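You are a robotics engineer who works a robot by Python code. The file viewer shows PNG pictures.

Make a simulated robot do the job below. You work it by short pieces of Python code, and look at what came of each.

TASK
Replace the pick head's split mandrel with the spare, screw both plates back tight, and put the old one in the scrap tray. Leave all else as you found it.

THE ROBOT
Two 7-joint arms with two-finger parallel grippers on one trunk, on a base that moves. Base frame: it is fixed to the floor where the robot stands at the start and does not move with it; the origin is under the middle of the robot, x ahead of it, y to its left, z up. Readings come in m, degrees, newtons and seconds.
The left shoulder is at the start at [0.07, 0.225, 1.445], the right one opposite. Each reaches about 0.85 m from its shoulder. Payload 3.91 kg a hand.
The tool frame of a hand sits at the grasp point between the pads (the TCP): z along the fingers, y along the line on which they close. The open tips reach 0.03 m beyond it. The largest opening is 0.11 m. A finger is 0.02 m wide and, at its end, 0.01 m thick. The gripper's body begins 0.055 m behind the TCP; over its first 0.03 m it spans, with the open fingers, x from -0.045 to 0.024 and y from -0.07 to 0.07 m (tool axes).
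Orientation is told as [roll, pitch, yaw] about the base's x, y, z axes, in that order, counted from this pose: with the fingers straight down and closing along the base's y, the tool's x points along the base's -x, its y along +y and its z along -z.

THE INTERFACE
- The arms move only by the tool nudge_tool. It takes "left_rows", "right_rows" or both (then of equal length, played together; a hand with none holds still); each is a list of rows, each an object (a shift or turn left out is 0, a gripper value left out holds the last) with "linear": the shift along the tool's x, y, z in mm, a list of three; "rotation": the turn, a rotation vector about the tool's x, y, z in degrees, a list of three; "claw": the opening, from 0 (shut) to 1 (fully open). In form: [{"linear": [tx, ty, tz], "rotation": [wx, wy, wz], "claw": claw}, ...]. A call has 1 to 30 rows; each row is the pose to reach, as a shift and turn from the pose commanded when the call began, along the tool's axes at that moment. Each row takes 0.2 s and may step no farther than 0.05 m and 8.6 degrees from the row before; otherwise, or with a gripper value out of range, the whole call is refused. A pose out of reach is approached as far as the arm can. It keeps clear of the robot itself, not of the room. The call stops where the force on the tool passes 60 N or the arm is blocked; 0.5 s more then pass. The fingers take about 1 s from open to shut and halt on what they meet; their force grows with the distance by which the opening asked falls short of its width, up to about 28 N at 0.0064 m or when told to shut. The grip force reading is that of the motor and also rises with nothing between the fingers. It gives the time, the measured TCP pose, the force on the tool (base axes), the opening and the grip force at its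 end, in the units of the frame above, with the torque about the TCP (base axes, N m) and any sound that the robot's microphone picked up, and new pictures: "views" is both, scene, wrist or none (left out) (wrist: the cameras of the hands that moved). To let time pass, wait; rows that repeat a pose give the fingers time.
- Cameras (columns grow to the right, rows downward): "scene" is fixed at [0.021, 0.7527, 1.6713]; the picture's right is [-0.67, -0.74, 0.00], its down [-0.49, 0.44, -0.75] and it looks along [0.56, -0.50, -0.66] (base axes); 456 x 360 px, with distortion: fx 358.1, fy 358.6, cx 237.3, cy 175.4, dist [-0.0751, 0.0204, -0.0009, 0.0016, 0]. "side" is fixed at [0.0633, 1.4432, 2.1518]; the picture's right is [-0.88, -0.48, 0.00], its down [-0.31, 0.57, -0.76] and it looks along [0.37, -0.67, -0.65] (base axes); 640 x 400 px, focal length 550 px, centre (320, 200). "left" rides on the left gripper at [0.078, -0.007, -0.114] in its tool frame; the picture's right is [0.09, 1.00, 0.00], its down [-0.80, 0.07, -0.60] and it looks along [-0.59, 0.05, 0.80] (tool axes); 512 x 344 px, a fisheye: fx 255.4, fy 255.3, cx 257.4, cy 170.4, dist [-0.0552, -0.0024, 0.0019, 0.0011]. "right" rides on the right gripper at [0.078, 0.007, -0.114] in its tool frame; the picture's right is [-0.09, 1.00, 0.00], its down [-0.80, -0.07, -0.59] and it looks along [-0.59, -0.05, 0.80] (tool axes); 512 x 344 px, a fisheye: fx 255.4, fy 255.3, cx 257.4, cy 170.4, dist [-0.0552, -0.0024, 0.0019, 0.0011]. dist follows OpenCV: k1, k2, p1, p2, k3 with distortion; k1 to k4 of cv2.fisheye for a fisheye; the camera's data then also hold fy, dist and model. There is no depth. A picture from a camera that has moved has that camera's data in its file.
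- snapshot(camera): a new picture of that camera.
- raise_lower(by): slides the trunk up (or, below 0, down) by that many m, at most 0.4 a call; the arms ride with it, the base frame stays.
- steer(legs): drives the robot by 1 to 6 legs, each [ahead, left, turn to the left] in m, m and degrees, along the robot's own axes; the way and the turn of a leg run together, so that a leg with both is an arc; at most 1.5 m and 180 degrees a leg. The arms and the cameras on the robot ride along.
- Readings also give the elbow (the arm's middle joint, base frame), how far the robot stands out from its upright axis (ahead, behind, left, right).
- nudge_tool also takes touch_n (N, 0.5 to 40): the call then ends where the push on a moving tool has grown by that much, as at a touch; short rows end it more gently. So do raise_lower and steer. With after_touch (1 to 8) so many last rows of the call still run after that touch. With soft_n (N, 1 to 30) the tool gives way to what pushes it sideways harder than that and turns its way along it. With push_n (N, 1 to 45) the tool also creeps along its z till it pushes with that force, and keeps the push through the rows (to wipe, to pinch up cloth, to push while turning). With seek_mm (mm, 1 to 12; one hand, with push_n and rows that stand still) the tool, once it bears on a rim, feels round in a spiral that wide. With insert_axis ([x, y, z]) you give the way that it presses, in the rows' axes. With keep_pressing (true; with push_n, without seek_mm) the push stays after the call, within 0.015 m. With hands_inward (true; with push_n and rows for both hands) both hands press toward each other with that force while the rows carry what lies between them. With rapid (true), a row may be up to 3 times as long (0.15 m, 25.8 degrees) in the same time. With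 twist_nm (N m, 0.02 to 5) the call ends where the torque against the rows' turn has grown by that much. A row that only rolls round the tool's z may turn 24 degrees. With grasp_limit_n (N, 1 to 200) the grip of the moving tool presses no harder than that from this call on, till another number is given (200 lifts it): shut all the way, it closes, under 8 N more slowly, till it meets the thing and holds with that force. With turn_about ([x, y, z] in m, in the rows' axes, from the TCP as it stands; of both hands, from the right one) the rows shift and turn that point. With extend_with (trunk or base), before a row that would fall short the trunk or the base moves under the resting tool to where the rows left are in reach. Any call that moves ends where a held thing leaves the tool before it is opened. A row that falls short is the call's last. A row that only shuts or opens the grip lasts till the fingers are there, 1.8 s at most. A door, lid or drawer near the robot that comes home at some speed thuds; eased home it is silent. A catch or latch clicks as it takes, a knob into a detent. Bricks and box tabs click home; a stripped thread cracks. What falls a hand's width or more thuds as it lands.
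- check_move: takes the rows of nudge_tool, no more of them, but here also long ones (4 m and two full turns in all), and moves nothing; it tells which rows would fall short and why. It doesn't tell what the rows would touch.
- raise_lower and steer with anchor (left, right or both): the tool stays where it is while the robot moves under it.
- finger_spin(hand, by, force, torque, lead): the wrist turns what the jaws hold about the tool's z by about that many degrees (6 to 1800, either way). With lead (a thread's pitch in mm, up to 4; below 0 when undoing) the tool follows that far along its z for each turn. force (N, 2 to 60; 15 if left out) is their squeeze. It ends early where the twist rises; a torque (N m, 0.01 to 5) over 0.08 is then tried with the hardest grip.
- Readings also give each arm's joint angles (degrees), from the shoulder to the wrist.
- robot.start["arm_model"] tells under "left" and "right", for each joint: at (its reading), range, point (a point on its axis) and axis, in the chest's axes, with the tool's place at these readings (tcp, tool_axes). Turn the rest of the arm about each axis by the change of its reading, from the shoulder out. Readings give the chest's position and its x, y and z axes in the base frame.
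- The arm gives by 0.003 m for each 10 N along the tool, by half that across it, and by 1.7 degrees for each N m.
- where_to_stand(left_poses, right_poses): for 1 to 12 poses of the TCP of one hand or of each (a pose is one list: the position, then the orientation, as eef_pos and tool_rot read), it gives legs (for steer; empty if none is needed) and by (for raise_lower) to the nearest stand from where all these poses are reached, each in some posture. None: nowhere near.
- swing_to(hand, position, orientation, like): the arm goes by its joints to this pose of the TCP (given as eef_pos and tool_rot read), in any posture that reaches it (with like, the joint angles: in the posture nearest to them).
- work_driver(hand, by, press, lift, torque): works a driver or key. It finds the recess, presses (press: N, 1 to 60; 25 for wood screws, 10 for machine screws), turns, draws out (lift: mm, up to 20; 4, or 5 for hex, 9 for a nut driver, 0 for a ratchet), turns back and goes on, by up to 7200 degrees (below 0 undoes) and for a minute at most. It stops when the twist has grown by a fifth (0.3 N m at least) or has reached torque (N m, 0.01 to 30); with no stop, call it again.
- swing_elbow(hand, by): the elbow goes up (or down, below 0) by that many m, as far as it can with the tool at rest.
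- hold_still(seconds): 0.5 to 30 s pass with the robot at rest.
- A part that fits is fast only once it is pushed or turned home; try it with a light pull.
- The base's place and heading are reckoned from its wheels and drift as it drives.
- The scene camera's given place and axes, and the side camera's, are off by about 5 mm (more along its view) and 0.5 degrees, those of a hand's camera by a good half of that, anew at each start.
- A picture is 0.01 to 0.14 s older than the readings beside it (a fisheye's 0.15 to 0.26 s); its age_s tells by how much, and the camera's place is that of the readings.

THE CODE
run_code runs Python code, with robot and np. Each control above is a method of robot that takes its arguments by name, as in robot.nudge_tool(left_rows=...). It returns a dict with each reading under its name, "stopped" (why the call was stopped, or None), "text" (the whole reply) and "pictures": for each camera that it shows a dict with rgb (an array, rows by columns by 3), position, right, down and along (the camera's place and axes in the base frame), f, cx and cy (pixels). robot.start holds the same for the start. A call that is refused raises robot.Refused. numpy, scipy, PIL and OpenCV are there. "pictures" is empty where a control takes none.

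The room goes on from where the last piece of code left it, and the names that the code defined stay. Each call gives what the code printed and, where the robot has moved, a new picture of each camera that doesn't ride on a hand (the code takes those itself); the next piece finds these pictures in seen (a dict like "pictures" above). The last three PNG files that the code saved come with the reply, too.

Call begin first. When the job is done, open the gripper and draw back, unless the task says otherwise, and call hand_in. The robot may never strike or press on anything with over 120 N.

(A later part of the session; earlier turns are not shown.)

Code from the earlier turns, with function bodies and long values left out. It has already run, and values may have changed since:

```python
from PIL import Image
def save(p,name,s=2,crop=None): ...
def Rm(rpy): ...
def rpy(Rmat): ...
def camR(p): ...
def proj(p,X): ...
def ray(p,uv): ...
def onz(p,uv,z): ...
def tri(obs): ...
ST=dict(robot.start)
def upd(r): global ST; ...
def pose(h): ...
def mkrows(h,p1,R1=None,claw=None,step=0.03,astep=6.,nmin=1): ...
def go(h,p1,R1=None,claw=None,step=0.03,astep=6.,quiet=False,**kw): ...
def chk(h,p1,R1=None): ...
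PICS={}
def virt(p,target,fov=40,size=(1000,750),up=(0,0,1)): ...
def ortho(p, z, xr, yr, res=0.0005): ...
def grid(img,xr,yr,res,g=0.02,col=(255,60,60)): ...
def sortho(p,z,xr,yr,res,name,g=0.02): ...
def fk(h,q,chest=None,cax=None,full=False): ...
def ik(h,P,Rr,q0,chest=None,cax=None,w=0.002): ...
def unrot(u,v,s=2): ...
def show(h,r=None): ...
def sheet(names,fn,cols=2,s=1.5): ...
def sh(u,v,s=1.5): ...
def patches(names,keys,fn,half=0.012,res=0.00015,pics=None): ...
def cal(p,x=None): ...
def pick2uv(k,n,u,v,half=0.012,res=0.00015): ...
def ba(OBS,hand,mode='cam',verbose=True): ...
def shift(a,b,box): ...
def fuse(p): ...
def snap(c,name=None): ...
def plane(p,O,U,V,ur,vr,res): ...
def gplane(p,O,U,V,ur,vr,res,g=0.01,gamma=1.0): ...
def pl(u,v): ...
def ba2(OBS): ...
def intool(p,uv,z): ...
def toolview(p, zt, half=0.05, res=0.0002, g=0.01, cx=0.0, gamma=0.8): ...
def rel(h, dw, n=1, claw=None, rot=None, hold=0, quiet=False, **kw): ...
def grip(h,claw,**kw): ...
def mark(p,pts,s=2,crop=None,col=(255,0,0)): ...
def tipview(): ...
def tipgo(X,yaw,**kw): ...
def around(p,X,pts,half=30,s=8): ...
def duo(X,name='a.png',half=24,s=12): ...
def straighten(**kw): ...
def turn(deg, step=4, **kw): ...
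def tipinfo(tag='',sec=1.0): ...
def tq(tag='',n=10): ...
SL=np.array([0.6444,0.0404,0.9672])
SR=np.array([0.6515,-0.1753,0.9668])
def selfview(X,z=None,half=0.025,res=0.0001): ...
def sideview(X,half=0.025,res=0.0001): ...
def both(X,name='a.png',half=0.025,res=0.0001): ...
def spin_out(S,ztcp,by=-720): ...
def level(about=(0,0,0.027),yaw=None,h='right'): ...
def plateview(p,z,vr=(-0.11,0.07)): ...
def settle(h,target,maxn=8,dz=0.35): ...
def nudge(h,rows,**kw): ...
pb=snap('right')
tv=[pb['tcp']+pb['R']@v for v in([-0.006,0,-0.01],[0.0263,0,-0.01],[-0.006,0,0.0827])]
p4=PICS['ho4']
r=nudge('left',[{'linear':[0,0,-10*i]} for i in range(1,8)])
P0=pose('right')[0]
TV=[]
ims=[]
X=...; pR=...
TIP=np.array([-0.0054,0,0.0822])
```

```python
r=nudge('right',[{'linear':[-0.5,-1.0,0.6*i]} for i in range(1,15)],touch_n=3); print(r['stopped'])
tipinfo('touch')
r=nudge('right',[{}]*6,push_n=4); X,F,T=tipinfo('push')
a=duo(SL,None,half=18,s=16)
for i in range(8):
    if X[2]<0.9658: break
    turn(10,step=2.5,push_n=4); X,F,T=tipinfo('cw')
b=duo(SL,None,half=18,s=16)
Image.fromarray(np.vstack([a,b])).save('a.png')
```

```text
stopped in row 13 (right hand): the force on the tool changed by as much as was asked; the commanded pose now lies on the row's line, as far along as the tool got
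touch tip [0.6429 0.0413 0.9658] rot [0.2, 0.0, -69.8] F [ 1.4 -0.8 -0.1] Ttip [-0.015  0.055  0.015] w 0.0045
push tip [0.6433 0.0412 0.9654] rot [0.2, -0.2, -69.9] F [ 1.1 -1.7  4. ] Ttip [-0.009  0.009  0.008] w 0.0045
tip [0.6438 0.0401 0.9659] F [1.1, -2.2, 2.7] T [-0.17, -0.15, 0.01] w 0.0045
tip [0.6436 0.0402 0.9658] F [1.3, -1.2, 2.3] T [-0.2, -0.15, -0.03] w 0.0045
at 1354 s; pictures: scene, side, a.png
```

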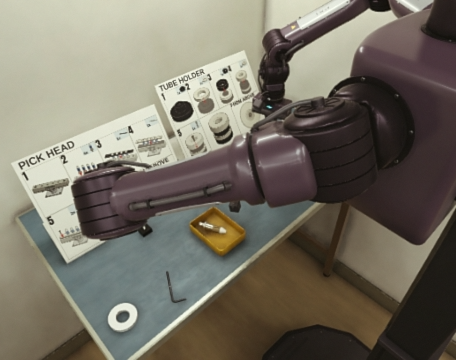

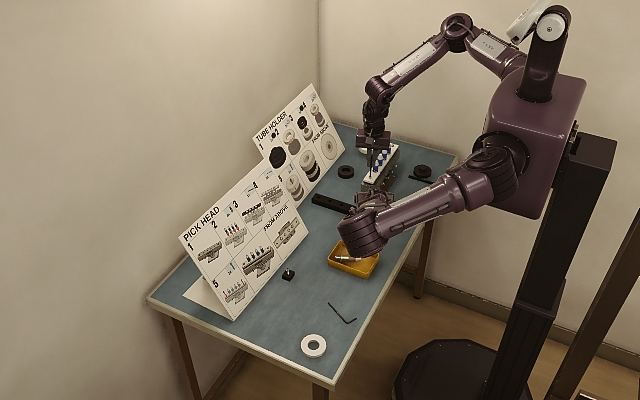

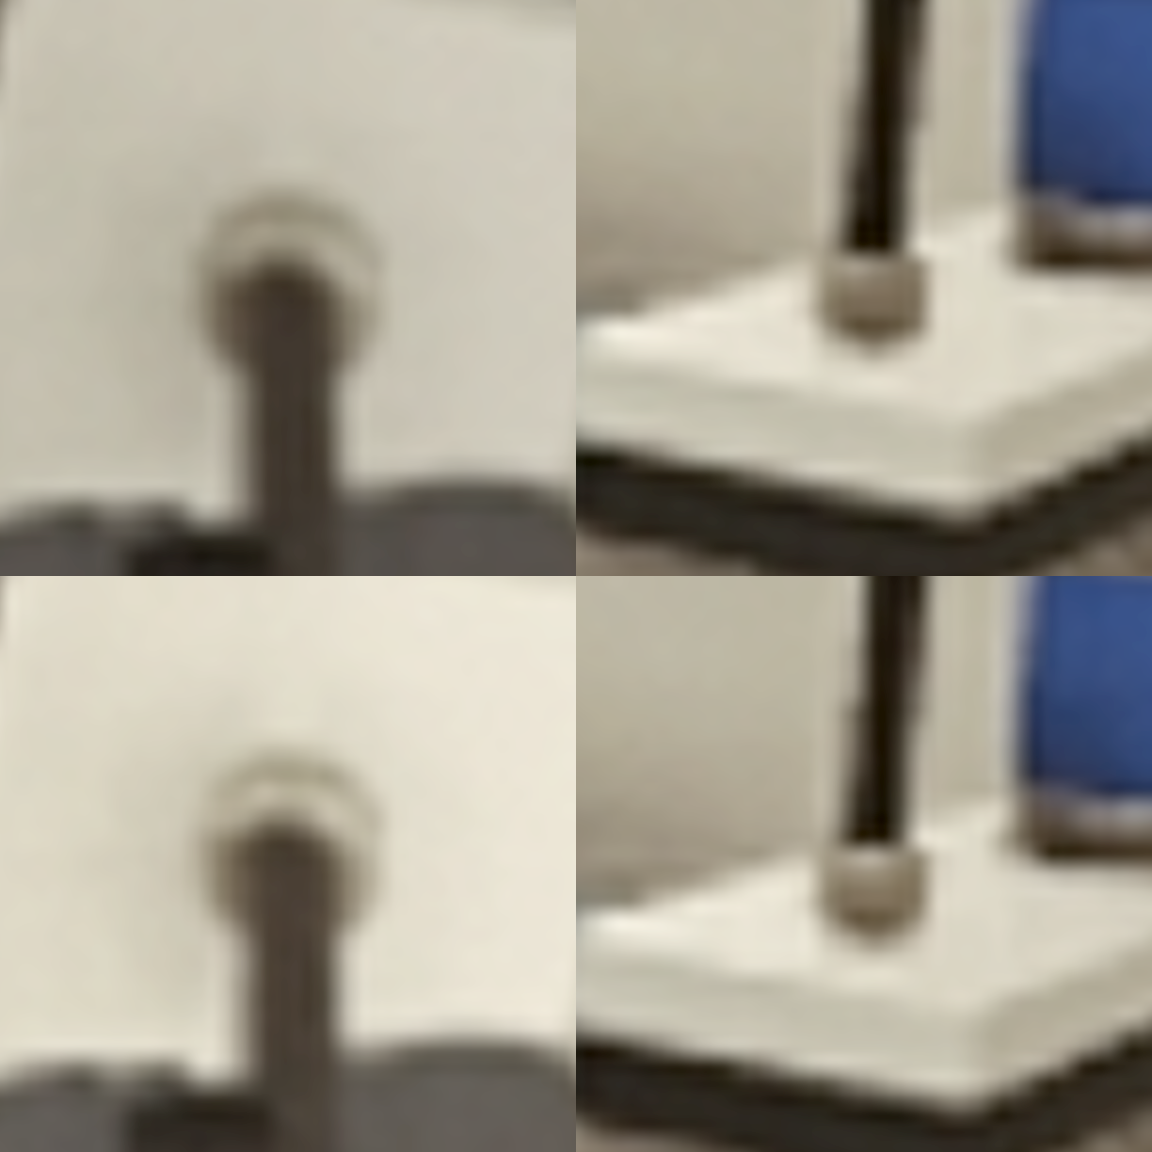

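```python
def relieve():
    r=upd(robot.hold_still(seconds=1.5)); F=np.array(r['right_force'])
    if np.hypot(F[0],F[1])>1.2: rel('right',[F[0]*0.22,F[1]*0.22,0],1,quiet=True)
relieve()
for i in range(9):
    r=turn(30,step=5,push_n=5,twist_nm=0.2); t=tq('cw',5)
    if t>0.12 or r['stopped']: break
    relieve()
duo(SL,half=18,s=16);
```

```text
cw yaw 260.2 tipz 0.9665 F [-0.1 -1.4  4.6] Tz -0.013 +- 0.012 w 0.0045
cw yaw 230.2 tipz 0.9681 F [ 0.6 -1.8  4. ] Tz 0.005 +- 0.004 w 0.0045
cw yaw 200.3 tipz 0.9661 F [ 0.1 -1.3  4.1] Tz -0.025 +- 0.005 w 0.0045
cw yaw 170.3 tipz 0.9652 F [-0.5 -0.2 -0.1] Tz -0.010 +- 0.005 w 0.0045
cw yaw 140.2 tipz 0.9645 F [-0.9 -1.2  3.9] Tz 0.014 +- 0.010 w 0.0045
cw yaw 110.1 tipz 0.9638 F [-1.2 -1.4  3.9] Tz -0.013 +- 0.009 w 0.0045
cw yaw 80.4 tipz 0.9640 F [ 0.1 -1.6  4.2] Tz 0.000 +- 0.010 w 0.0045
cw yaw 50.1 tipz 0.9642 F [-0.9 -1.6  4.8] Tz -0.002 +- 0.010 w 0.0045
cw yaw 20.3 tipz 0.9625 F [-1.6 -0.8  4.4] Tz -0.027 +- 0.014 w 0.0045
tip [0.6446 0.0403 0.9629] F [-1.0, -0.8, 4.8] T [-0.06, -0.02, 0.05] w 0.0045
at 1410 s; pictures: scene, side, a.png
```

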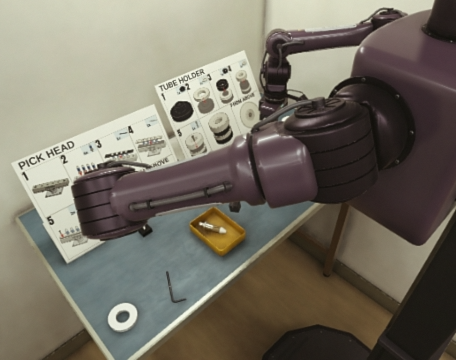

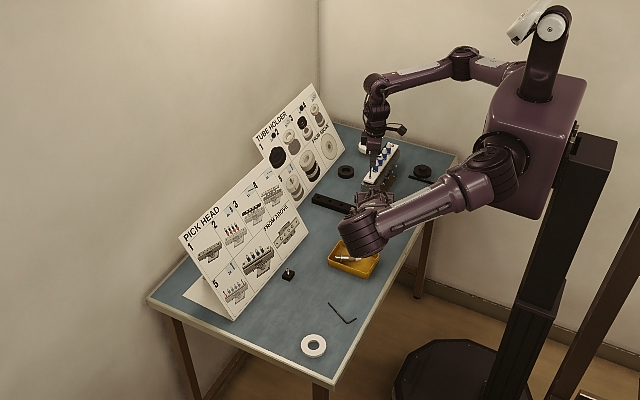

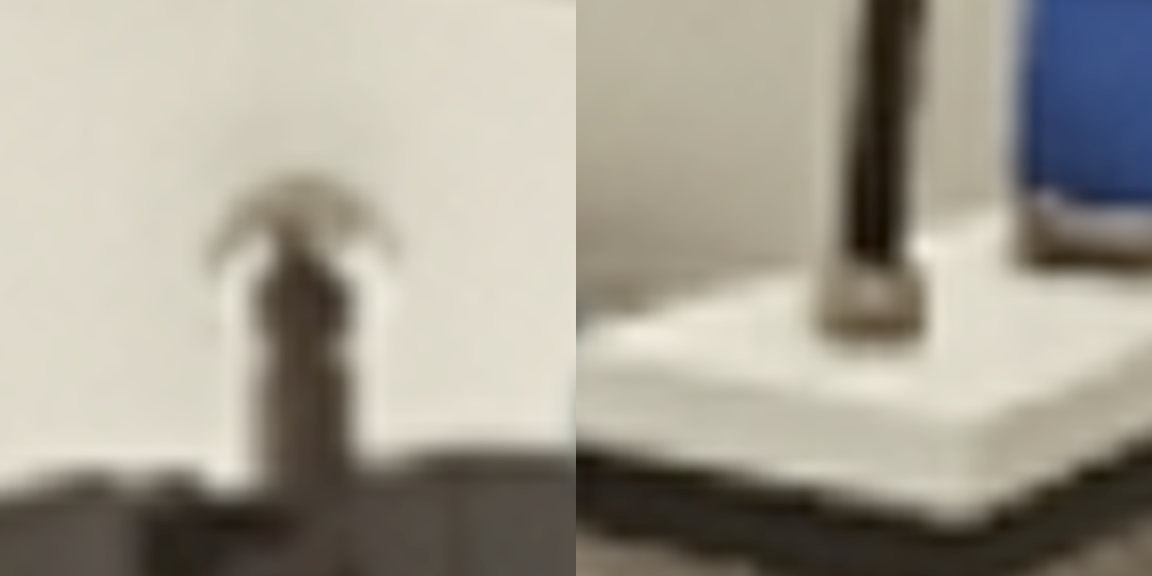

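```python
def reseat(back,S,lift=7):
    turn(-4,step=2)
    X0=tipinfo('before lift')[0]
    rel('right',[0,0,lift],4,quiet=True)
    n=int(np.ceil(back/120))
    for i in range(n): turn(-back/n,step=7)
    level(about=TIP)
    p=snap('right'); d=(np.array(S)-(p['tcp']+p['R']@TIP))*1000; d[2]=0; print('off',d)
    rel('right',d*0.7,1,quiet=True)
    rel('right',[0,0,-lift-1],12,touch_n=3,quiet=True)
    nudge('right',[{}]*6,push_n=5); return tipinfo('reseated')
reseat(240,SL)
relieve()
for i in range(12):
    r=turn(20,step=4,push_n=5,twist_nm=0.2); t=tq('cw',5)
    if t>0.12 or r['stopped']: break
    relieve()
duo(SL,half=18,s=16);
```

```text
before lift tip [0.6441 0.04   0.9625] rot [-0.1, -0.1, 24.1] F [-1.2 -0.5  4.5] Ttip [ 0.001 -0.076  0.   ] w 0.0045
off [ 0.8922 -0.064   0.    ]
reseated tip [0.6447 0.0409 0.9638] rot [0.0, 0.6, -95.9] F [-0.7  2.2  4.6] Ttip [-0.01   0.02   0.004] w 0.0045
cw yaw 244.0 tipz 0.9629 F [-1.4  0.8  3.6] Tz -0.005 +- 0.011 w 0.0045
cw yaw 224.3 tipz 0.9627 F [-0.4  0.7  5.7] Tz 0.014 +- 0.008 w 0.0045
cw yaw 204.2 tipz 0.9639 F [ 1.  -0.4  4.1] Tz 0.020 +- 0.011 w 0.0045
cw yaw 184.1 tipz 0.9632 F [-0.3 -0.1  6. ] Tz -0.002 +- 0.008 w 0.0045
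cw yaw 164.1 tipz 0.9629 F [ 1.  -0.8  3.7] Tz -0.013 +- 0.005 w 0.0045
cw yaw 144.0 tipz 0.9629 F [-0.1  0.   6. ] Tz 0.002 +- 0.011 w 0.0045
cw yaw 124.0 tipz 0.9639 F [-0.4  0.1  3.9] Tz -0.009 +- 0.008 w 0.0045
cw yaw 104.3 tipz 0.9638 F [ 0.2 -0.5  3.6] Tz 0.016 +- 0.006 w 0.0045
cw yaw 84.3 tipz 0.9629 F [-1.2  0.2  4.7] Tz 0.016 +- 0.006 w 0.0045
cw yaw 64.2 tipz 0.9630 F [ 0.  -0.5  6.6] Tz 0.008 +- 0.005 w 0.0045
cw yaw 44.4 tipz 0.9611 F [-1.5 -0.3  4.3] Tz -0.000 +- 0.008 w 0.0045
cw yaw 24.3 tipz 0.9626 F [-0.3  0.   3.9] Tz -0.007 +- 0.002 w 0.0045
tip [0.6434 0.0398 0.9632] F [0.7, 0.7, 4.6] T [0.01, -0.02, 0.0] w 0.0045
at 1499 s; pictures: scene, side, a.png
```

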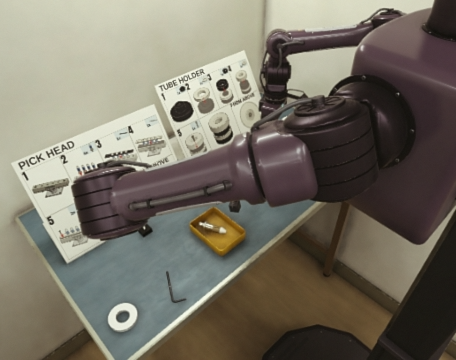

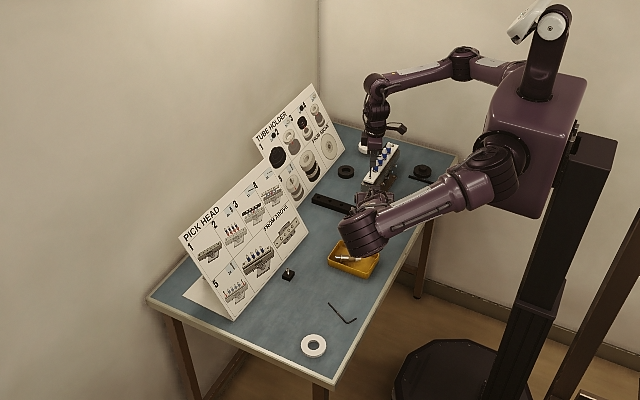

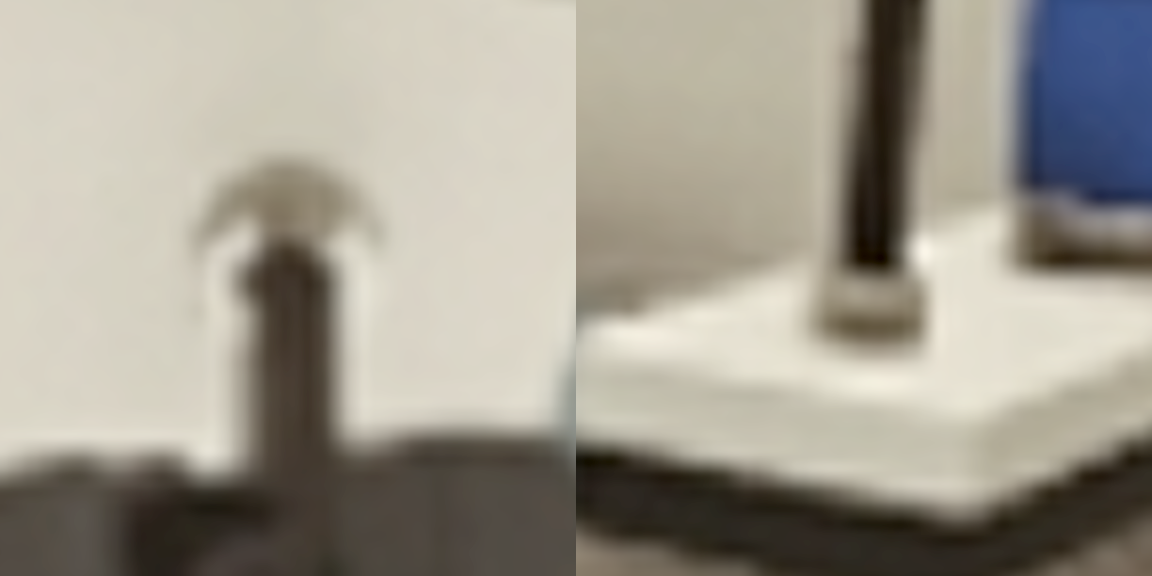

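```python
reseat(240,SL)
relieve()
for i in range(12):
    r=turn(20,step=4,push_n=5,twist_nm=0.2); t=tq('cw',5)
    if t>0.12 or r['stopped']: break
    relieve()
duo(SL,half=18,s=16);
```

```text
before lift tip [0.6442 0.0401 0.9626] rot [0.1, -0.3, 28.1] F [-0.3 -0.5  4.5] Ttip [ 0.078 -0.022  0.042] w 0.0045
off [ 0.7989 -0.3128  0.    ]
reseated tip [0.644  0.0398 0.963 ] rot [0.4, -0.3, -92.1] F [-0.8 -1.3  3.9] Ttip [ 0.07  -0.014  0.015] w 0.0045
cw yaw 248.1 tipz 0.9626 F [-0.5 -0.4  6.5] Tz 0.018 +- 0.005 w 0.0045
cw yaw 228.4 tipz 0.9633 F [-0.9  0.   6. ] Tz 0.010 +- 0.011 w 0.0045
cw yaw 208.2 tipz 0.9621 F [0.2 0.3 5.1] Tz 0.011 +- 0.011 w 0.0045
cw yaw 188.3 tipz 0.9626 F [-0.1 -0.2  6. ] Tz 0.015 +- 0.009 w 0.0045
cw yaw 168.4 tipz 0.9629 F [ 0.6 -0.2  3.7] Tz 0.042 +- 0.007 w 0.0045
cw yaw 148.4 tipz 0.9621 F [-0.2 -0.4  3.6] Tz 0.082 +- 0.011 w 0.0045
cw yaw 128.4 tipz 0.9621 F [ 0.2 -0.   6.4] Tz 0.113 +- 0.006 w 0.0046
cw yaw 108.9 tipz 0.9630 F [-0.1 -0.3  4.2] Tz 0.193 +- 0.008 w 0.0046
tip [0.6452 0.0391 0.9633] F [0.8, -0.1, 4.8] T [0.0, 0.05, 0.11] w 0.0046
at 1565 s; pictures: scene, side, a.png
```

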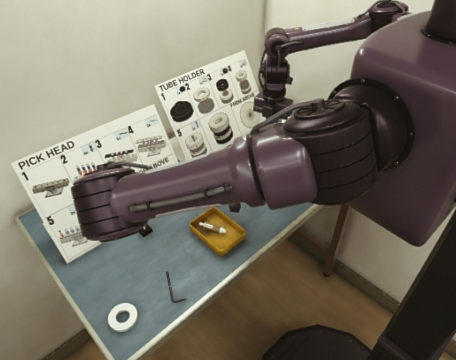

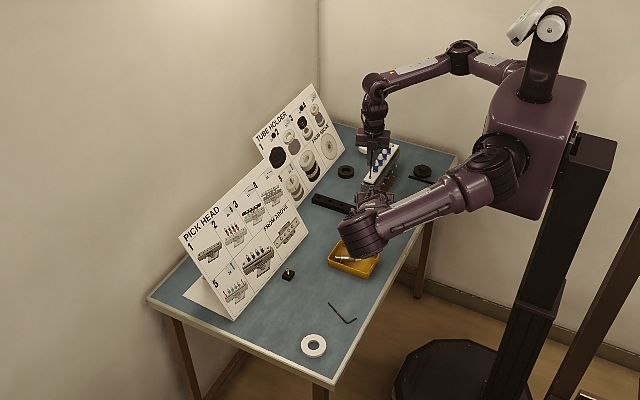

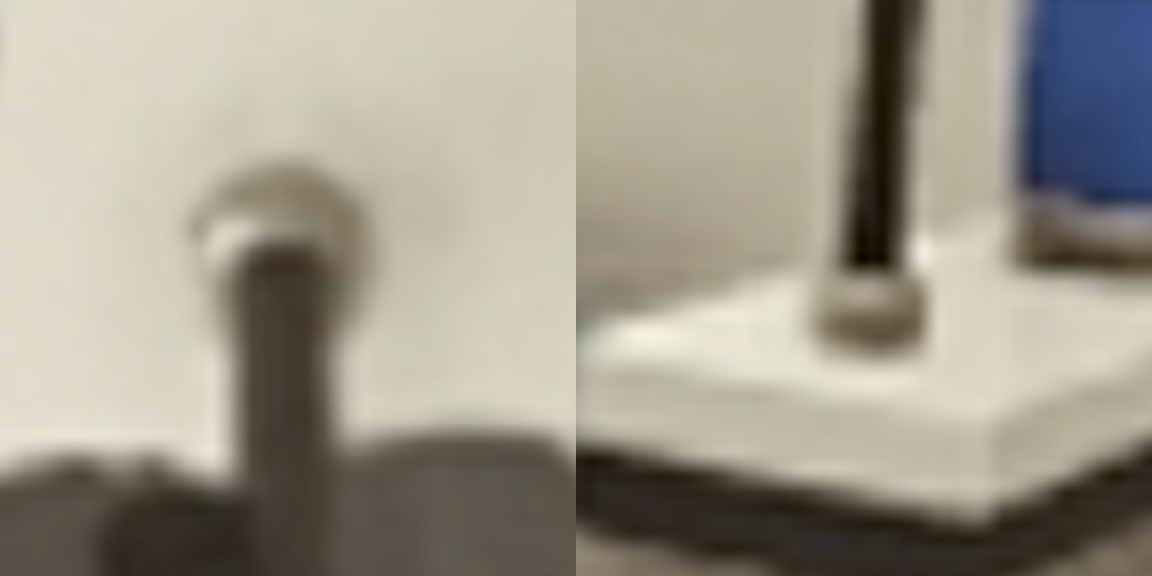

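```python
turn(-6,step=2); YL=rpy(pose('right')[1])[2]%360; print('left hex yaw',YL)
rel('right',[0,0,15],5,quiet=True)
tipgo(SL+[0,0,0.065],YL,quiet=True)
tipgo([0.648,-0.07,1.032],200,astep=8,quiet=True)
tipgo(SR+[0,0,0.065],280,astep=8,quiet=True)
tipgo(SR+[0,0,0.013],280,step=0.01)
rel('right',[0,0,-8],8,hold=1)
duo(SR,half=18,s=16);
```

```text
left hex yaw 114.1
right t 1575.9 pos [0.6494, -0.171, 1.0627] rot [0.1, -0.2, -80.1] F [-0.4, -0.2, -0.4] T [-0.01, -0.01, 0.01] w 0.0045 gf 27.5 stop None
    q [103.6, 51.2, -131.3, 78.1, -61.2, 14.0, -162.4] elb [0.391, -0.2236, 1.4556] | [350.0, -10.0]
    !! stops so far: 1
right t 1577.8 pos [0.6489, -0.1695, 1.0551] rot [0.1, -0.2, -80.1] F [-0.2, -0.2, -0.6] T [-0.01, -0.01, 0.0] w 0.0045 gf 27.7 stop None
    q [102.5, 50.9, -131.3, 77.7, -60.2, 13.7, -162.2] elb [0.3916, -0.2225, 1.4507] | [350.0, -10.0]
    !! stops so far: 1
tip [ 0.6493 -0.1758  0.9729] F [-0.2, -0.4, 0.1] T [-0.01, -0.01, -0.02] w 0.0045
at 1579 s; pictures: scene, side, a.png
```

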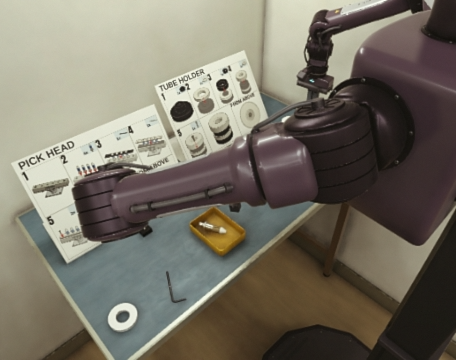

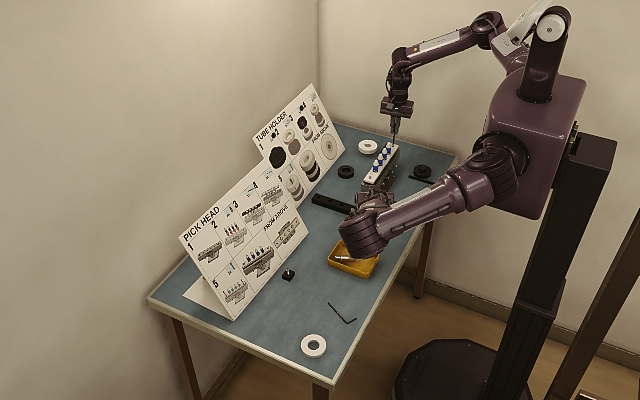

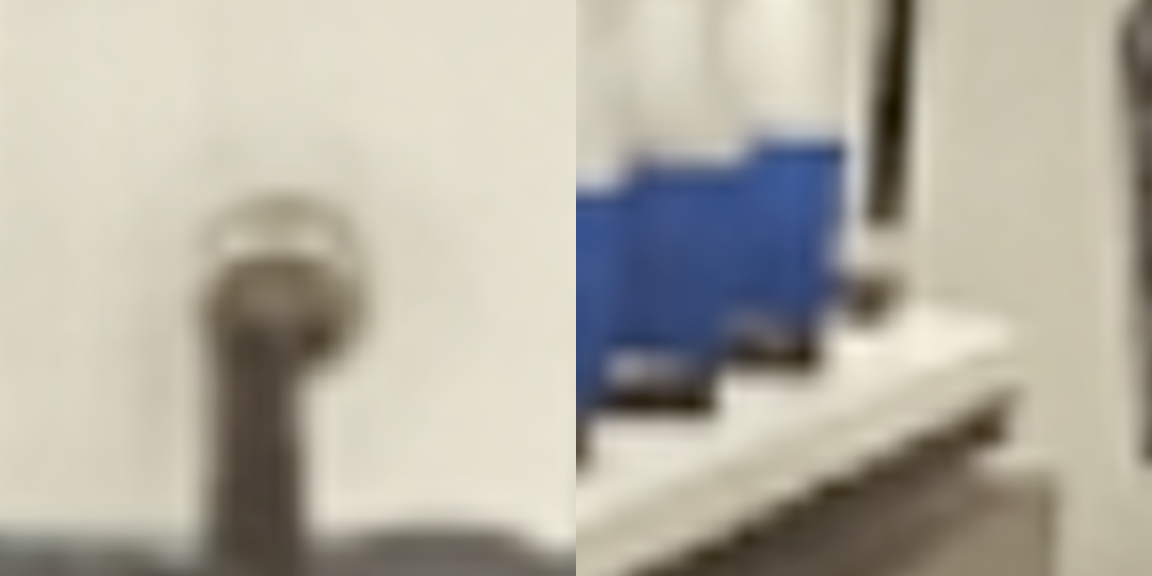

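```python
r=nudge('right',[{'linear':[0.6,1.6,0.6*i]} for i in range(0,15)],touch_n=3); print(r['stopped'])
tipinfo('touch')
r=nudge('right',[{}]*6,push_n=4); X,F,T=tipinfo('push')
a=duo(SR,None,half=18,s=16)
for i in range(8):
    r=turn(30,step=4,push_n=4,twist_nm=0.2); t=tq('cw',4)
    if t>0.1 or r['stopped']: break
    relieve()
b=duo(SR,None,half=18,s=16)
Image.fromarray(np.vstack([a,b])).save('a.png')
```

```text
stopped in row 15 (right hand): the force on the tool changed by as much as was asked; the commanded pose now lies on the row's line, as far along as the tool got
touch tip [ 0.6515 -0.174   0.9664] rot [0.1, -0.3, -80.1] F [ 0.1 -0.5  0.4] Ttip [-0.007 -0.001 -0.01 ] w 0.0045
push tip [ 0.6515 -0.174   0.9665] rot [0.1, -0.5, -80.2] F [-0.7 -1.1  5. ] Ttip [-0.07  -0.002 -0.004] w 0.0045
tip [ 0.6503 -0.1745  0.9665] F [-1.6, -2.0, 4.2] T [-0.19, 0.02, 0.01] w 0.0045
cw yaw 249.9 tipz 0.9646 F [-0.8 -1.4  2.7] Tz -0.005 +- 0.009 w 0.0045
cw yaw 219.8 tipz 0.9638 F [-0.  -0.4  3.2] Tz -0.006 +- 0.006 w 0.0045
cw yaw 190.0 tipz 0.9640 F [ 0.7 -0.6  2.9] Tz 0.011 +- 0.009 w 0.0045
cw yaw 159.9 tipz 0.9638 F [0.8 0.  2.6] Tz 0.004 +- 0.011 w 0.0045
cw yaw 130.3 tipz 0.9640 F [0.3 0.  3.2] Tz 0.021 +- 0.003 w 0.0045
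cw yaw 100.0 tipz 0.9639 F [-0.5 -1.5  3.8] Tz 0.011 +- 0.002 w 0.0045
cw yaw 69.8 tipz 0.9624 F [-0.5  0.5  3.9] Tz 0.004 +- 0.006 w 0.0045
cw yaw 39.8 tipz 0.9635 F [-0.4 -0.6  5.6] Tz 0.016 +- 0.005 w 0.0045
tip [ 0.6508 -0.1762  0.9632] F [-0.9, -0.6, 4.8] T [-0.05, 0.01, -0.03] w 0.0045
at 1633 s; pictures: scene, side, a.png
```

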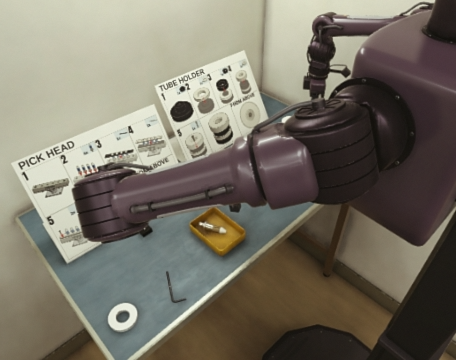

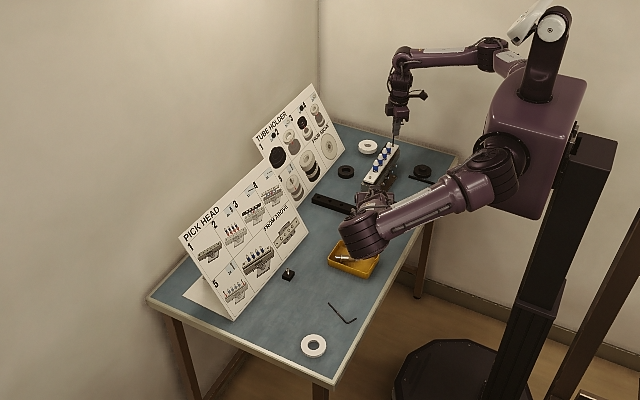

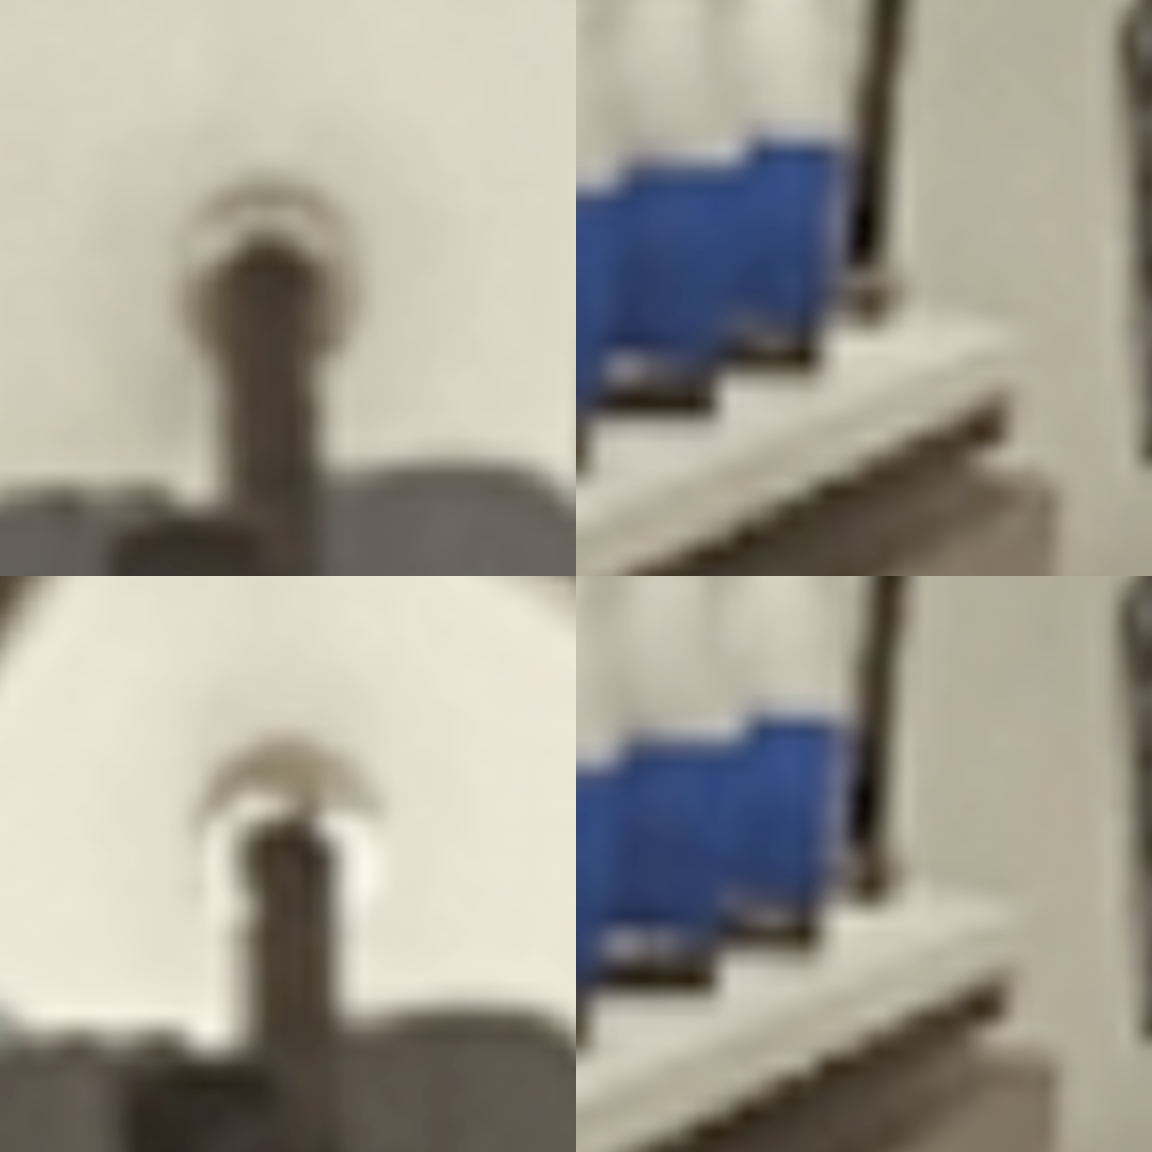

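```python
done=False
for cyc in range(2):
    X,F,T=reseat(240,SR)
    if X[2]>0.9655: print('not seated'); break
    relieve()
    for i in range(12):
        r=turn(20,step=4,push_n=5,twist_nm=0.2); t=tq('cw',4)
        if t>0.12 or r['stopped']: done=True; break
        relieve()
    if done: break
duo(SR,half=18,s=16);
```

```text
before lift tip [ 0.6528 -0.1754  0.9631] rot [0.0, 0.1, 43.7] F [-0.7 -0.3  3. ] Ttip [0.014 0.004 0.019] w 0.0045
off [-0.2463  1.2432  0.    ]
reseated tip [ 0.6521 -0.1756  0.9635] rot [0.5, 0.0, -76.1] F [ 0.2 -0.1 -0.2] Ttip [-0.043 -0.044 -0.011] w 0.0045
cw yaw 264.2 tipz 0.9622 F [ 0.3 -1.6  5.1] Tz 0.005 +- 0.013 w 0.0045
cw yaw 244.1 tipz 0.9623 F [-1.  -0.6  4.8] Tz 0.006 +- 0.006 w 0.0045
cw yaw 223.9 tipz 0.9626 F [ 0.6 -0.7  3.6] Tz 0.003 +- 0.010 w 0.0045
cw yaw 204.1 tipz 0.9632 F [ 1.  -0.8  4.4] Tz 0.004 +- 0.004 w 0.0045
cw yaw 184.3 tipz 0.9626 F [-0.5  0.   4.5] Tz 0.008 +- 0.010 w 0.0045
cw yaw 164.1 tipz 0.9637 F [-0.4 -0.2  4.8] Tz -0.001 +- 0.008 w 0.0045
cw yaw 144.2 tipz 0.9627 F [-0.2 -0.6  4.8] Tz 0.012 +- 0.008 w 0.0045
cw yaw 123.9 tipz 0.9630 F [-0.8  0.1  3.9] Tz 0.002 +- 0.008 w 0.0045
cw yaw 104.1 tipz 0.9636 F [ 0.6 -0.8  4.2] Tz 0.012 +- 0.014 w 0.0045
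cw yaw 84.1 tipz 0.9636 F [-0.2 -1.2  4.3] Tz 0.025 +- 0.006 w 0.0045
cw yaw 64.4 tipz 0.9635 F [ 0.3 -0.4  4.4] Tz 0.000 +- 0.002 w 0.0045
cw yaw 43.9 tipz 0.9628 F [-1.   0.5  6.6] Tz 0.011 +- 0.012 w 0.0045
before lift tip [ 0.6516 -0.1756  0.9629] rot [-0.2, -0.1, 48.1] F [-0.4 -0.6  5.3] Ttip [0.028 0.018 0.011] w 0.0045
off [-0.0686  0.4706  0.    ]
reseated tip [ 0.6507 -0.1747  0.9637] rot [0.0, -0.2, -71.8] F [0.2 0.8 4.8] Ttip [-0.06  -0.025  0.057] w 0.0045
cw yaw 268.1 tipz 0.9641 F [0.6 0.3 4.1] Tz 0.004 +- 0.011 w 0.0045
cw yaw 248.1 tipz 0.9646 F [0.7 0.2 4.4] Tz 0.001 +- 0.008 w 0.0045
cw yaw 228.1 tipz 0.9654 F [0.4 0.8 4.8] Tz 0.006 +- 0.010 w 0.0045
cw yaw 208.2 tipz 0.9654 F [-0.2  0.7  7.2] Tz 0.007 +- 0.013 w 0.0045
cw yaw 188.1 tipz 0.9643 F [-0.1  0.8  4.6] Tz -0.003 +- 0.005 w 0.0045
cw yaw 168.1 tipz 0.9644 F [1.1 0.1 4.1] Tz 0.004 +- 0.008 w 0.0045
cw yaw 148.3 tipz 0.9654 F [ 0.8 -0.1  4.9] Tz 0.007 +- 0.006 w 0.0045
cw yaw 128.0 tipz 0.9624 F [-0.4  1.2  5. ] Tz -0.010 +- 0.006 w 0.0045
cw yaw 107.9 tipz 0.9622 F [-0.7  0.8  4.9] Tz -0.002 +- 0.008 w 0.0045
cw yaw 88.1 tipz 0.9614 F [-1.4 -0.8  4.8] Tz 0.063 +- 0.007 w 0.0045
cw yaw 68.1 tipz 0.9614 F [-0.5 -0.1  4.4] Tz 0.103 +- 0.010 w 0.0045
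cw yaw 48.0 tipz 0.9617 F [-0.5  0.4  4.8] Tz 0.119 +- 0.005 w 0.0045
tip [ 0.6506 -0.176   0.9617] F [0.6, -0.3, 5.7] T [0.09, 0.0, 0.06] w 0.0045
at 1795 s; pictures: scene, side, a.png
```

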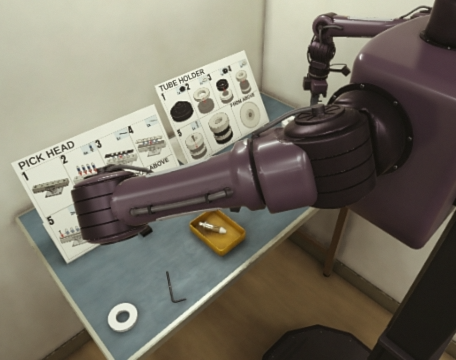

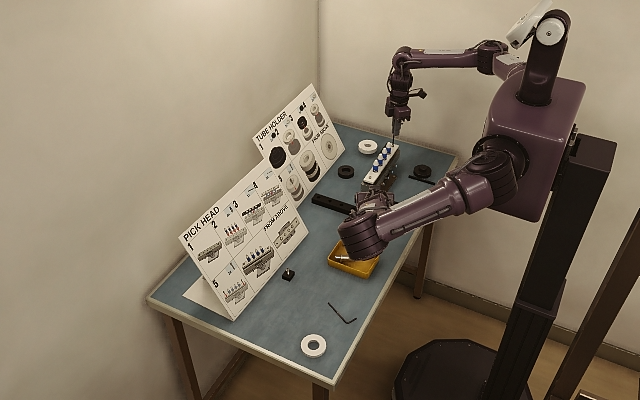

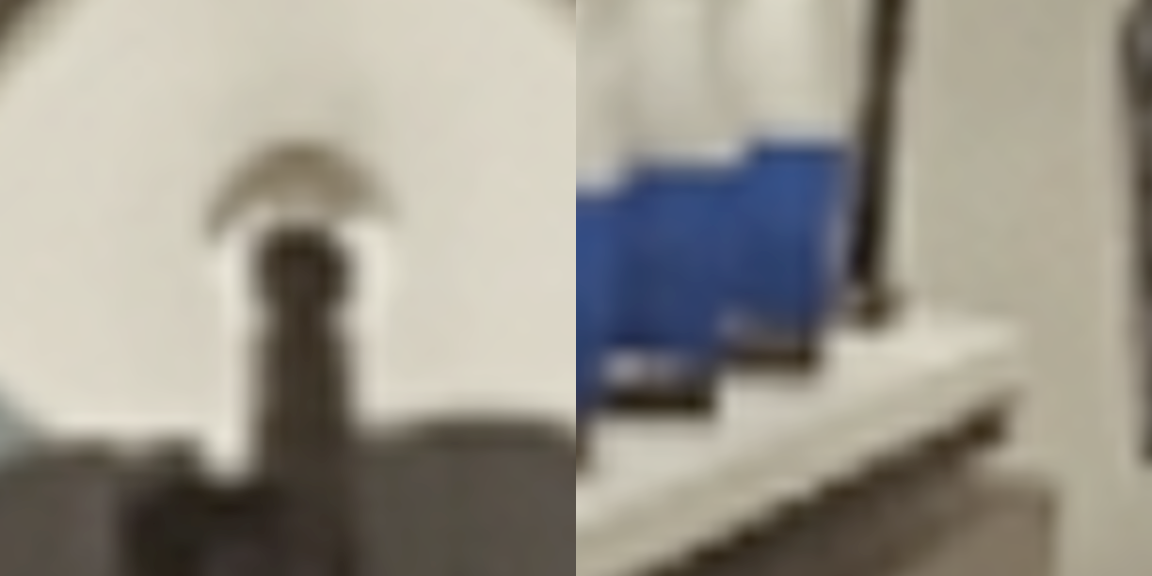

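```python
X,F,T=reseat(180,SR)
relieve()
for i in range(18):
    r=turn(10,step=3.4,push_n=8); t=tq('cw',5)
    if t>0.30 or ST['right_grip_width']>0.0056: break
    relieve()
duo(SR,half=18,s=16);
```

```text
before lift tip [ 0.6504 -0.1757  0.9618] rot [-0.1, 0.2, 51.8] F [ 0.2 -0.3  4.7] Ttip [ 0.006  0.022 -0.038] w 0.0045
off [1.5793 0.7392 0.    ]
reseated tip [ 0.6533 -0.1748  0.965 ] rot [0.2, -0.2, -128.0] F [-1.4  0.3  4.4] Ttip [-0.014 -0.069 -0.002] w 0.0045
cw yaw 222.2 tipz 0.9668 F [-0.4 -0.3  5.9] Tz 0.004 +- 0.003 w 0.0045
cw yaw 212.0 tipz 0.9655 F [-1.1  0.1  8. ] Tz -0.000 +- 0.006 w 0.0045
cw yaw 202.0 tipz 0.9662 F [ 0.2 -0.1  8. ] Tz 0.027 +- 0.011 w 0.0045
cw yaw 192.2 tipz 0.9662 F [-0.3 -0.3  8.1] Tz 0.027 +- 0.008 w 0.0045
cw yaw 182.1 tipz 0.9662 F [ 0.2 -0.8  7.9] Tz -0.006 +- 0.008 w 0.0045
cw yaw 172.1 tipz 0.9654 F [-1.  -0.2  8.3] Tz -0.010 +- 0.004 w 0.0045
cw yaw 162.1 tipz 0.9666 F [-0.8  0.3  7.8] Tz 0.014 +- 0.009 w 0.0045
cw yaw 152.3 tipz 0.9663 F [-1.  -0.4  7.9] Tz 0.011 +- 0.009 w 0.0045
cw yaw 142.3 tipz 0.9653 F [-0.1 -0.6  8.2] Tz 0.005 +- 0.007 w 0.0045
cw yaw 132.0 tipz 0.9657 F [-0.3 -0.4  8.1] Tz -0.000 +- 0.008 w 0.0045
cw yaw 121.9 tipz 0.9661 F [0.  0.3 8.4] Tz -0.017 +- 0.004 w 0.0045
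cw yaw 112.2 tipz 0.9660 F [-0.4  0.2  8.1] Tz 0.006 +- 0.006 w 0.0045
cw yaw 102.3 tipz 0.9667 F [-1.2  0.3  7.7] Tz -0.002 +- 0.006 w 0.0045
cw yaw 92.1 tipz 0.9655 F [0.2 0.3 7.9] Tz -0.011 +- 0.013 w 0.0045
cw yaw 82.0 tipz 0.9659 F [0.4 0.8 7.1] Tz -0.012 +- 0.009 w 0.0045
cw yaw 71.9 tipz 0.9655 F [-0.1 -0.8  8.1] Tz -0.003 +- 0.007 w 0.0045
cw yaw 62.1 tipz 0.9662 F [0.3 0.8 7.9] Tz -0.002 +- 0.011 w 0.0045
cw yaw 52.1 tipz 0.9659 F [-0.2 -0.2  7.6] Tz 0.002 +- 0.002 w 0.0045
tip [ 0.6522 -0.1734  0.9653] F [0.9, 1.3, 7.4] T [0.04, 0.0, -0.02] w 0.0045
at 1904 s; pictures: scene, side, a.png
```

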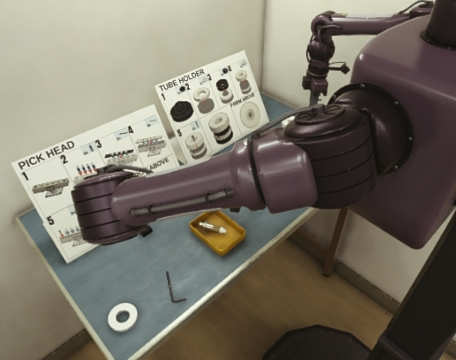

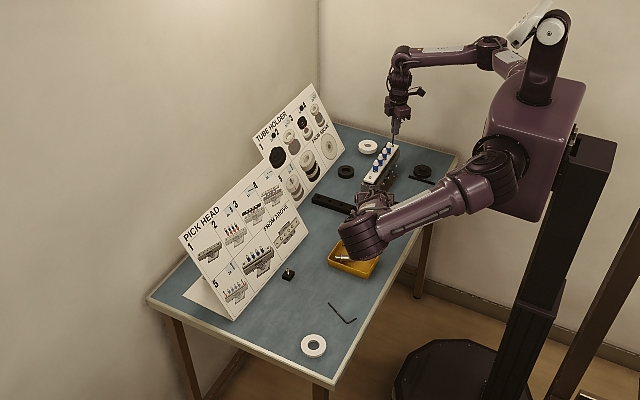

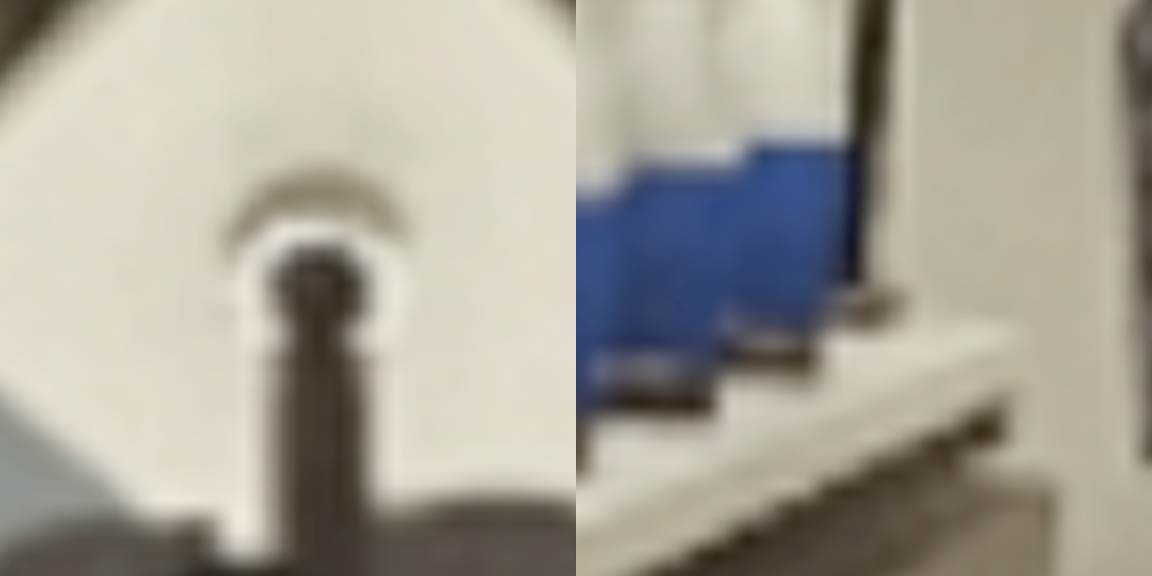

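```python
SR2=np.array([0.6510,-0.1757,0.966])
rel('right',[0,0,4],2,quiet=True)
turn(-90,step=7); turn(-89,step=7)
level(about=TIP,yaw=230.5)
for i in range(3):
    p=snap('right'); d=(SR2-(p['tcp']+p['R']@TIP))*1000; print('off',d); d[2]=0
    if np.linalg.norm(d)<0.7: break
    rel('right',d*0.7,1,hold=1,quiet=True)
a=duo(SR,None,half=18,s=16)
rel('right',[0,0,-8],14,touch_n=3,quiet=True)
nudge('right',[{}]*6,push_n=4); tipinfo('down')
b=duo(SR,None,half=18,s=16)
Image.fromarray(np.vstack([a,b])).save('a.png')
```

```text
off [-0.481  -1.4546 -0.1488]
off [-0.3729 -0.7275 -0.007 ]
off [-0.3743 -0.8234 -0.0076]
tip [ 0.651  -0.1764  0.9657] F [-0.3, 0.3, -0.2] T [-0.01, -0.01, -0.03] w 0.0045
down tip [ 0.6514 -0.1759  0.9636] rot [0.0, 0.3, -129.4] F [-0.6  2.4  3.3] Ttip [-0.025 -0.05   0.02 ] w 0.0045
tip [ 0.6513 -0.1763  0.9639] F [1.0, 1.9, 1.2] T [0.18, -0.02, 0.02] w 0.0045
at 1922 s; pictures: scene, side, a.png
```

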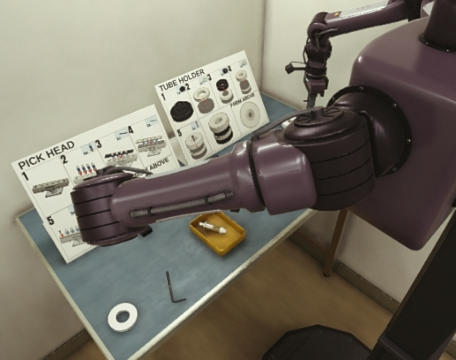

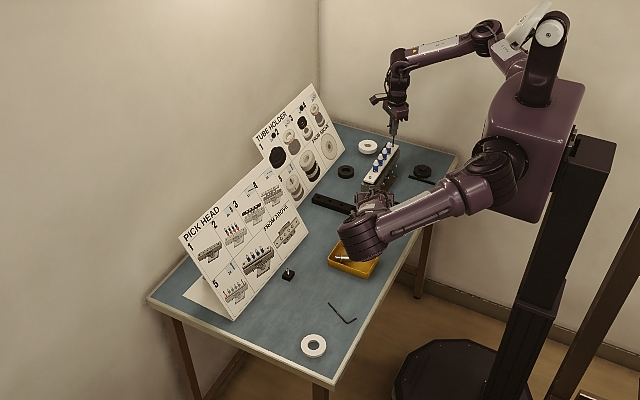

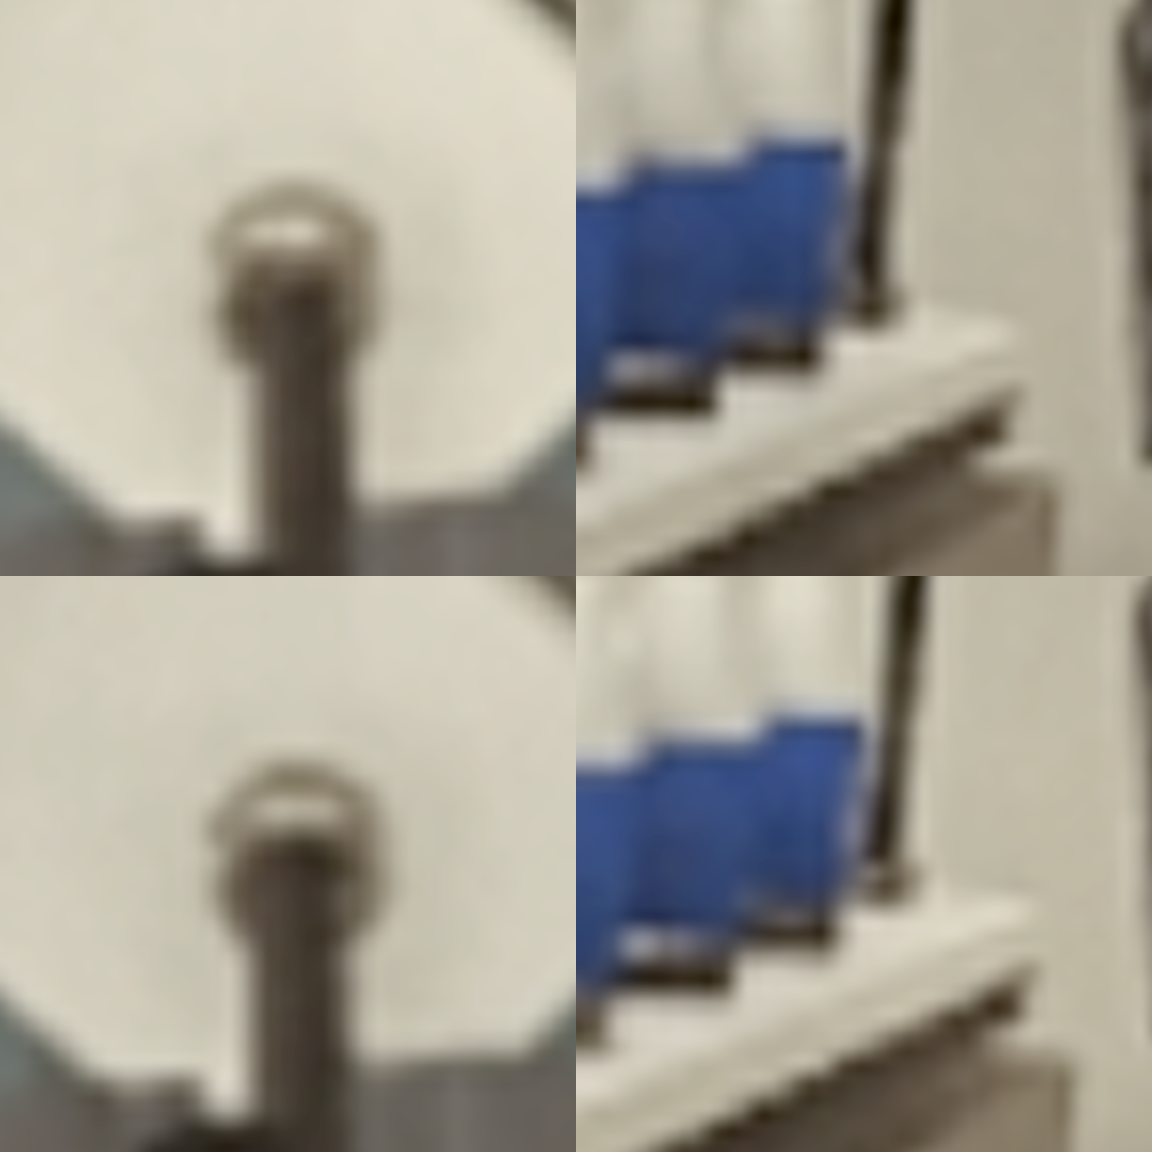

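```python
relieve()
for d in (-5,10,-10,10,10,10,10,10,10):
    turn(d,step=2.5,push_n=5); X,F,T=tipinfo('wig')
    if X[2]<0.9625: break
    relieve()
t=tq('now',6)
```

```text
wig tip [ 0.6515 -0.1762  0.9613] rot [0.1, 0.5, -124.4] F [-0.3  0.9  3.5] Ttip [ 0.06  -0.014 -0.017] w 0.0045
now yaw 235.6 tipz 0.9613 F [0.2 1.5 2.7] Tz 0.005 +- 0.008 w 0.0045
at 1928 s; pictures: scene, side
```

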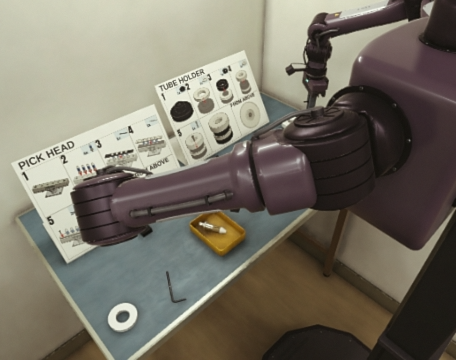

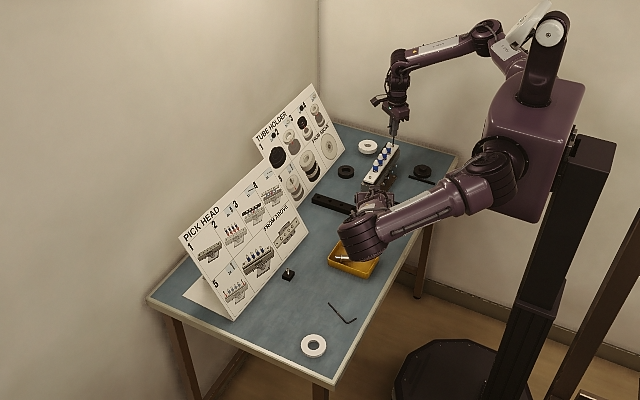

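```python
relieve()
for i in range(18):
    r=turn(10,step=3.4,push_n=8); t=tq('cw',5)
    if t>0.30 or ST['right_grip_width']>0.0056: break
    relieve()
duo(SR,half=18,s=16);
```

```text
cw yaw 225.7 tipz 0.9631 F [0.3 0.9 7.3] Tz 0.112 +- 0.016 w 0.0045
cw yaw 215.7 tipz 0.9616 F [0.8 1.1 9.1] Tz 0.120 +- 0.006 w 0.0046
cw yaw 205.7 tipz 0.9615 F [ 1.  -0.3  6.7] Tz 0.130 +- 0.007 w 0.0046
cw yaw 195.9 tipz 0.9611 F [ 1.3 -0.5  7.6] Tz 0.156 +- 0.007 w 0.0046
cw yaw 185.7 tipz 0.9616 F [-1.3 -0.5  9.7] Tz 0.178 +- 0.015 w 0.0046
cw yaw 175.9 tipz 0.9629 F [ 1.2 -0.8  7. ] Tz 0.214 +- 0.013 w 0.0046
cw yaw 166.0 tipz 0.9622 F [-1.  -0.8 10.5] Tz 0.244 +- 0.010 w 0.0046
cw yaw 155.9 tipz 0.9617 F [ 0.1 -1.   7.3] Tz 0.293 +- 0.005 w 0.0046
cw yaw 146.2 tipz 0.9622 F [ 0.3 -1.   7.7] Tz 0.284 +- 0.008 w 0.0046
cw yaw 136.1 tipz 0.9611 F [-0.1 -0.5  8.7] Tz 0.336 +- 0.010 w 0.0046
tip [ 0.6523 -0.1756  0.9613] F [-0.1, -0.8, 9.7] T [-0.05, 0.09, 0.27] w 0.0046
at 1981 s; pictures: scene, side, a.png
```

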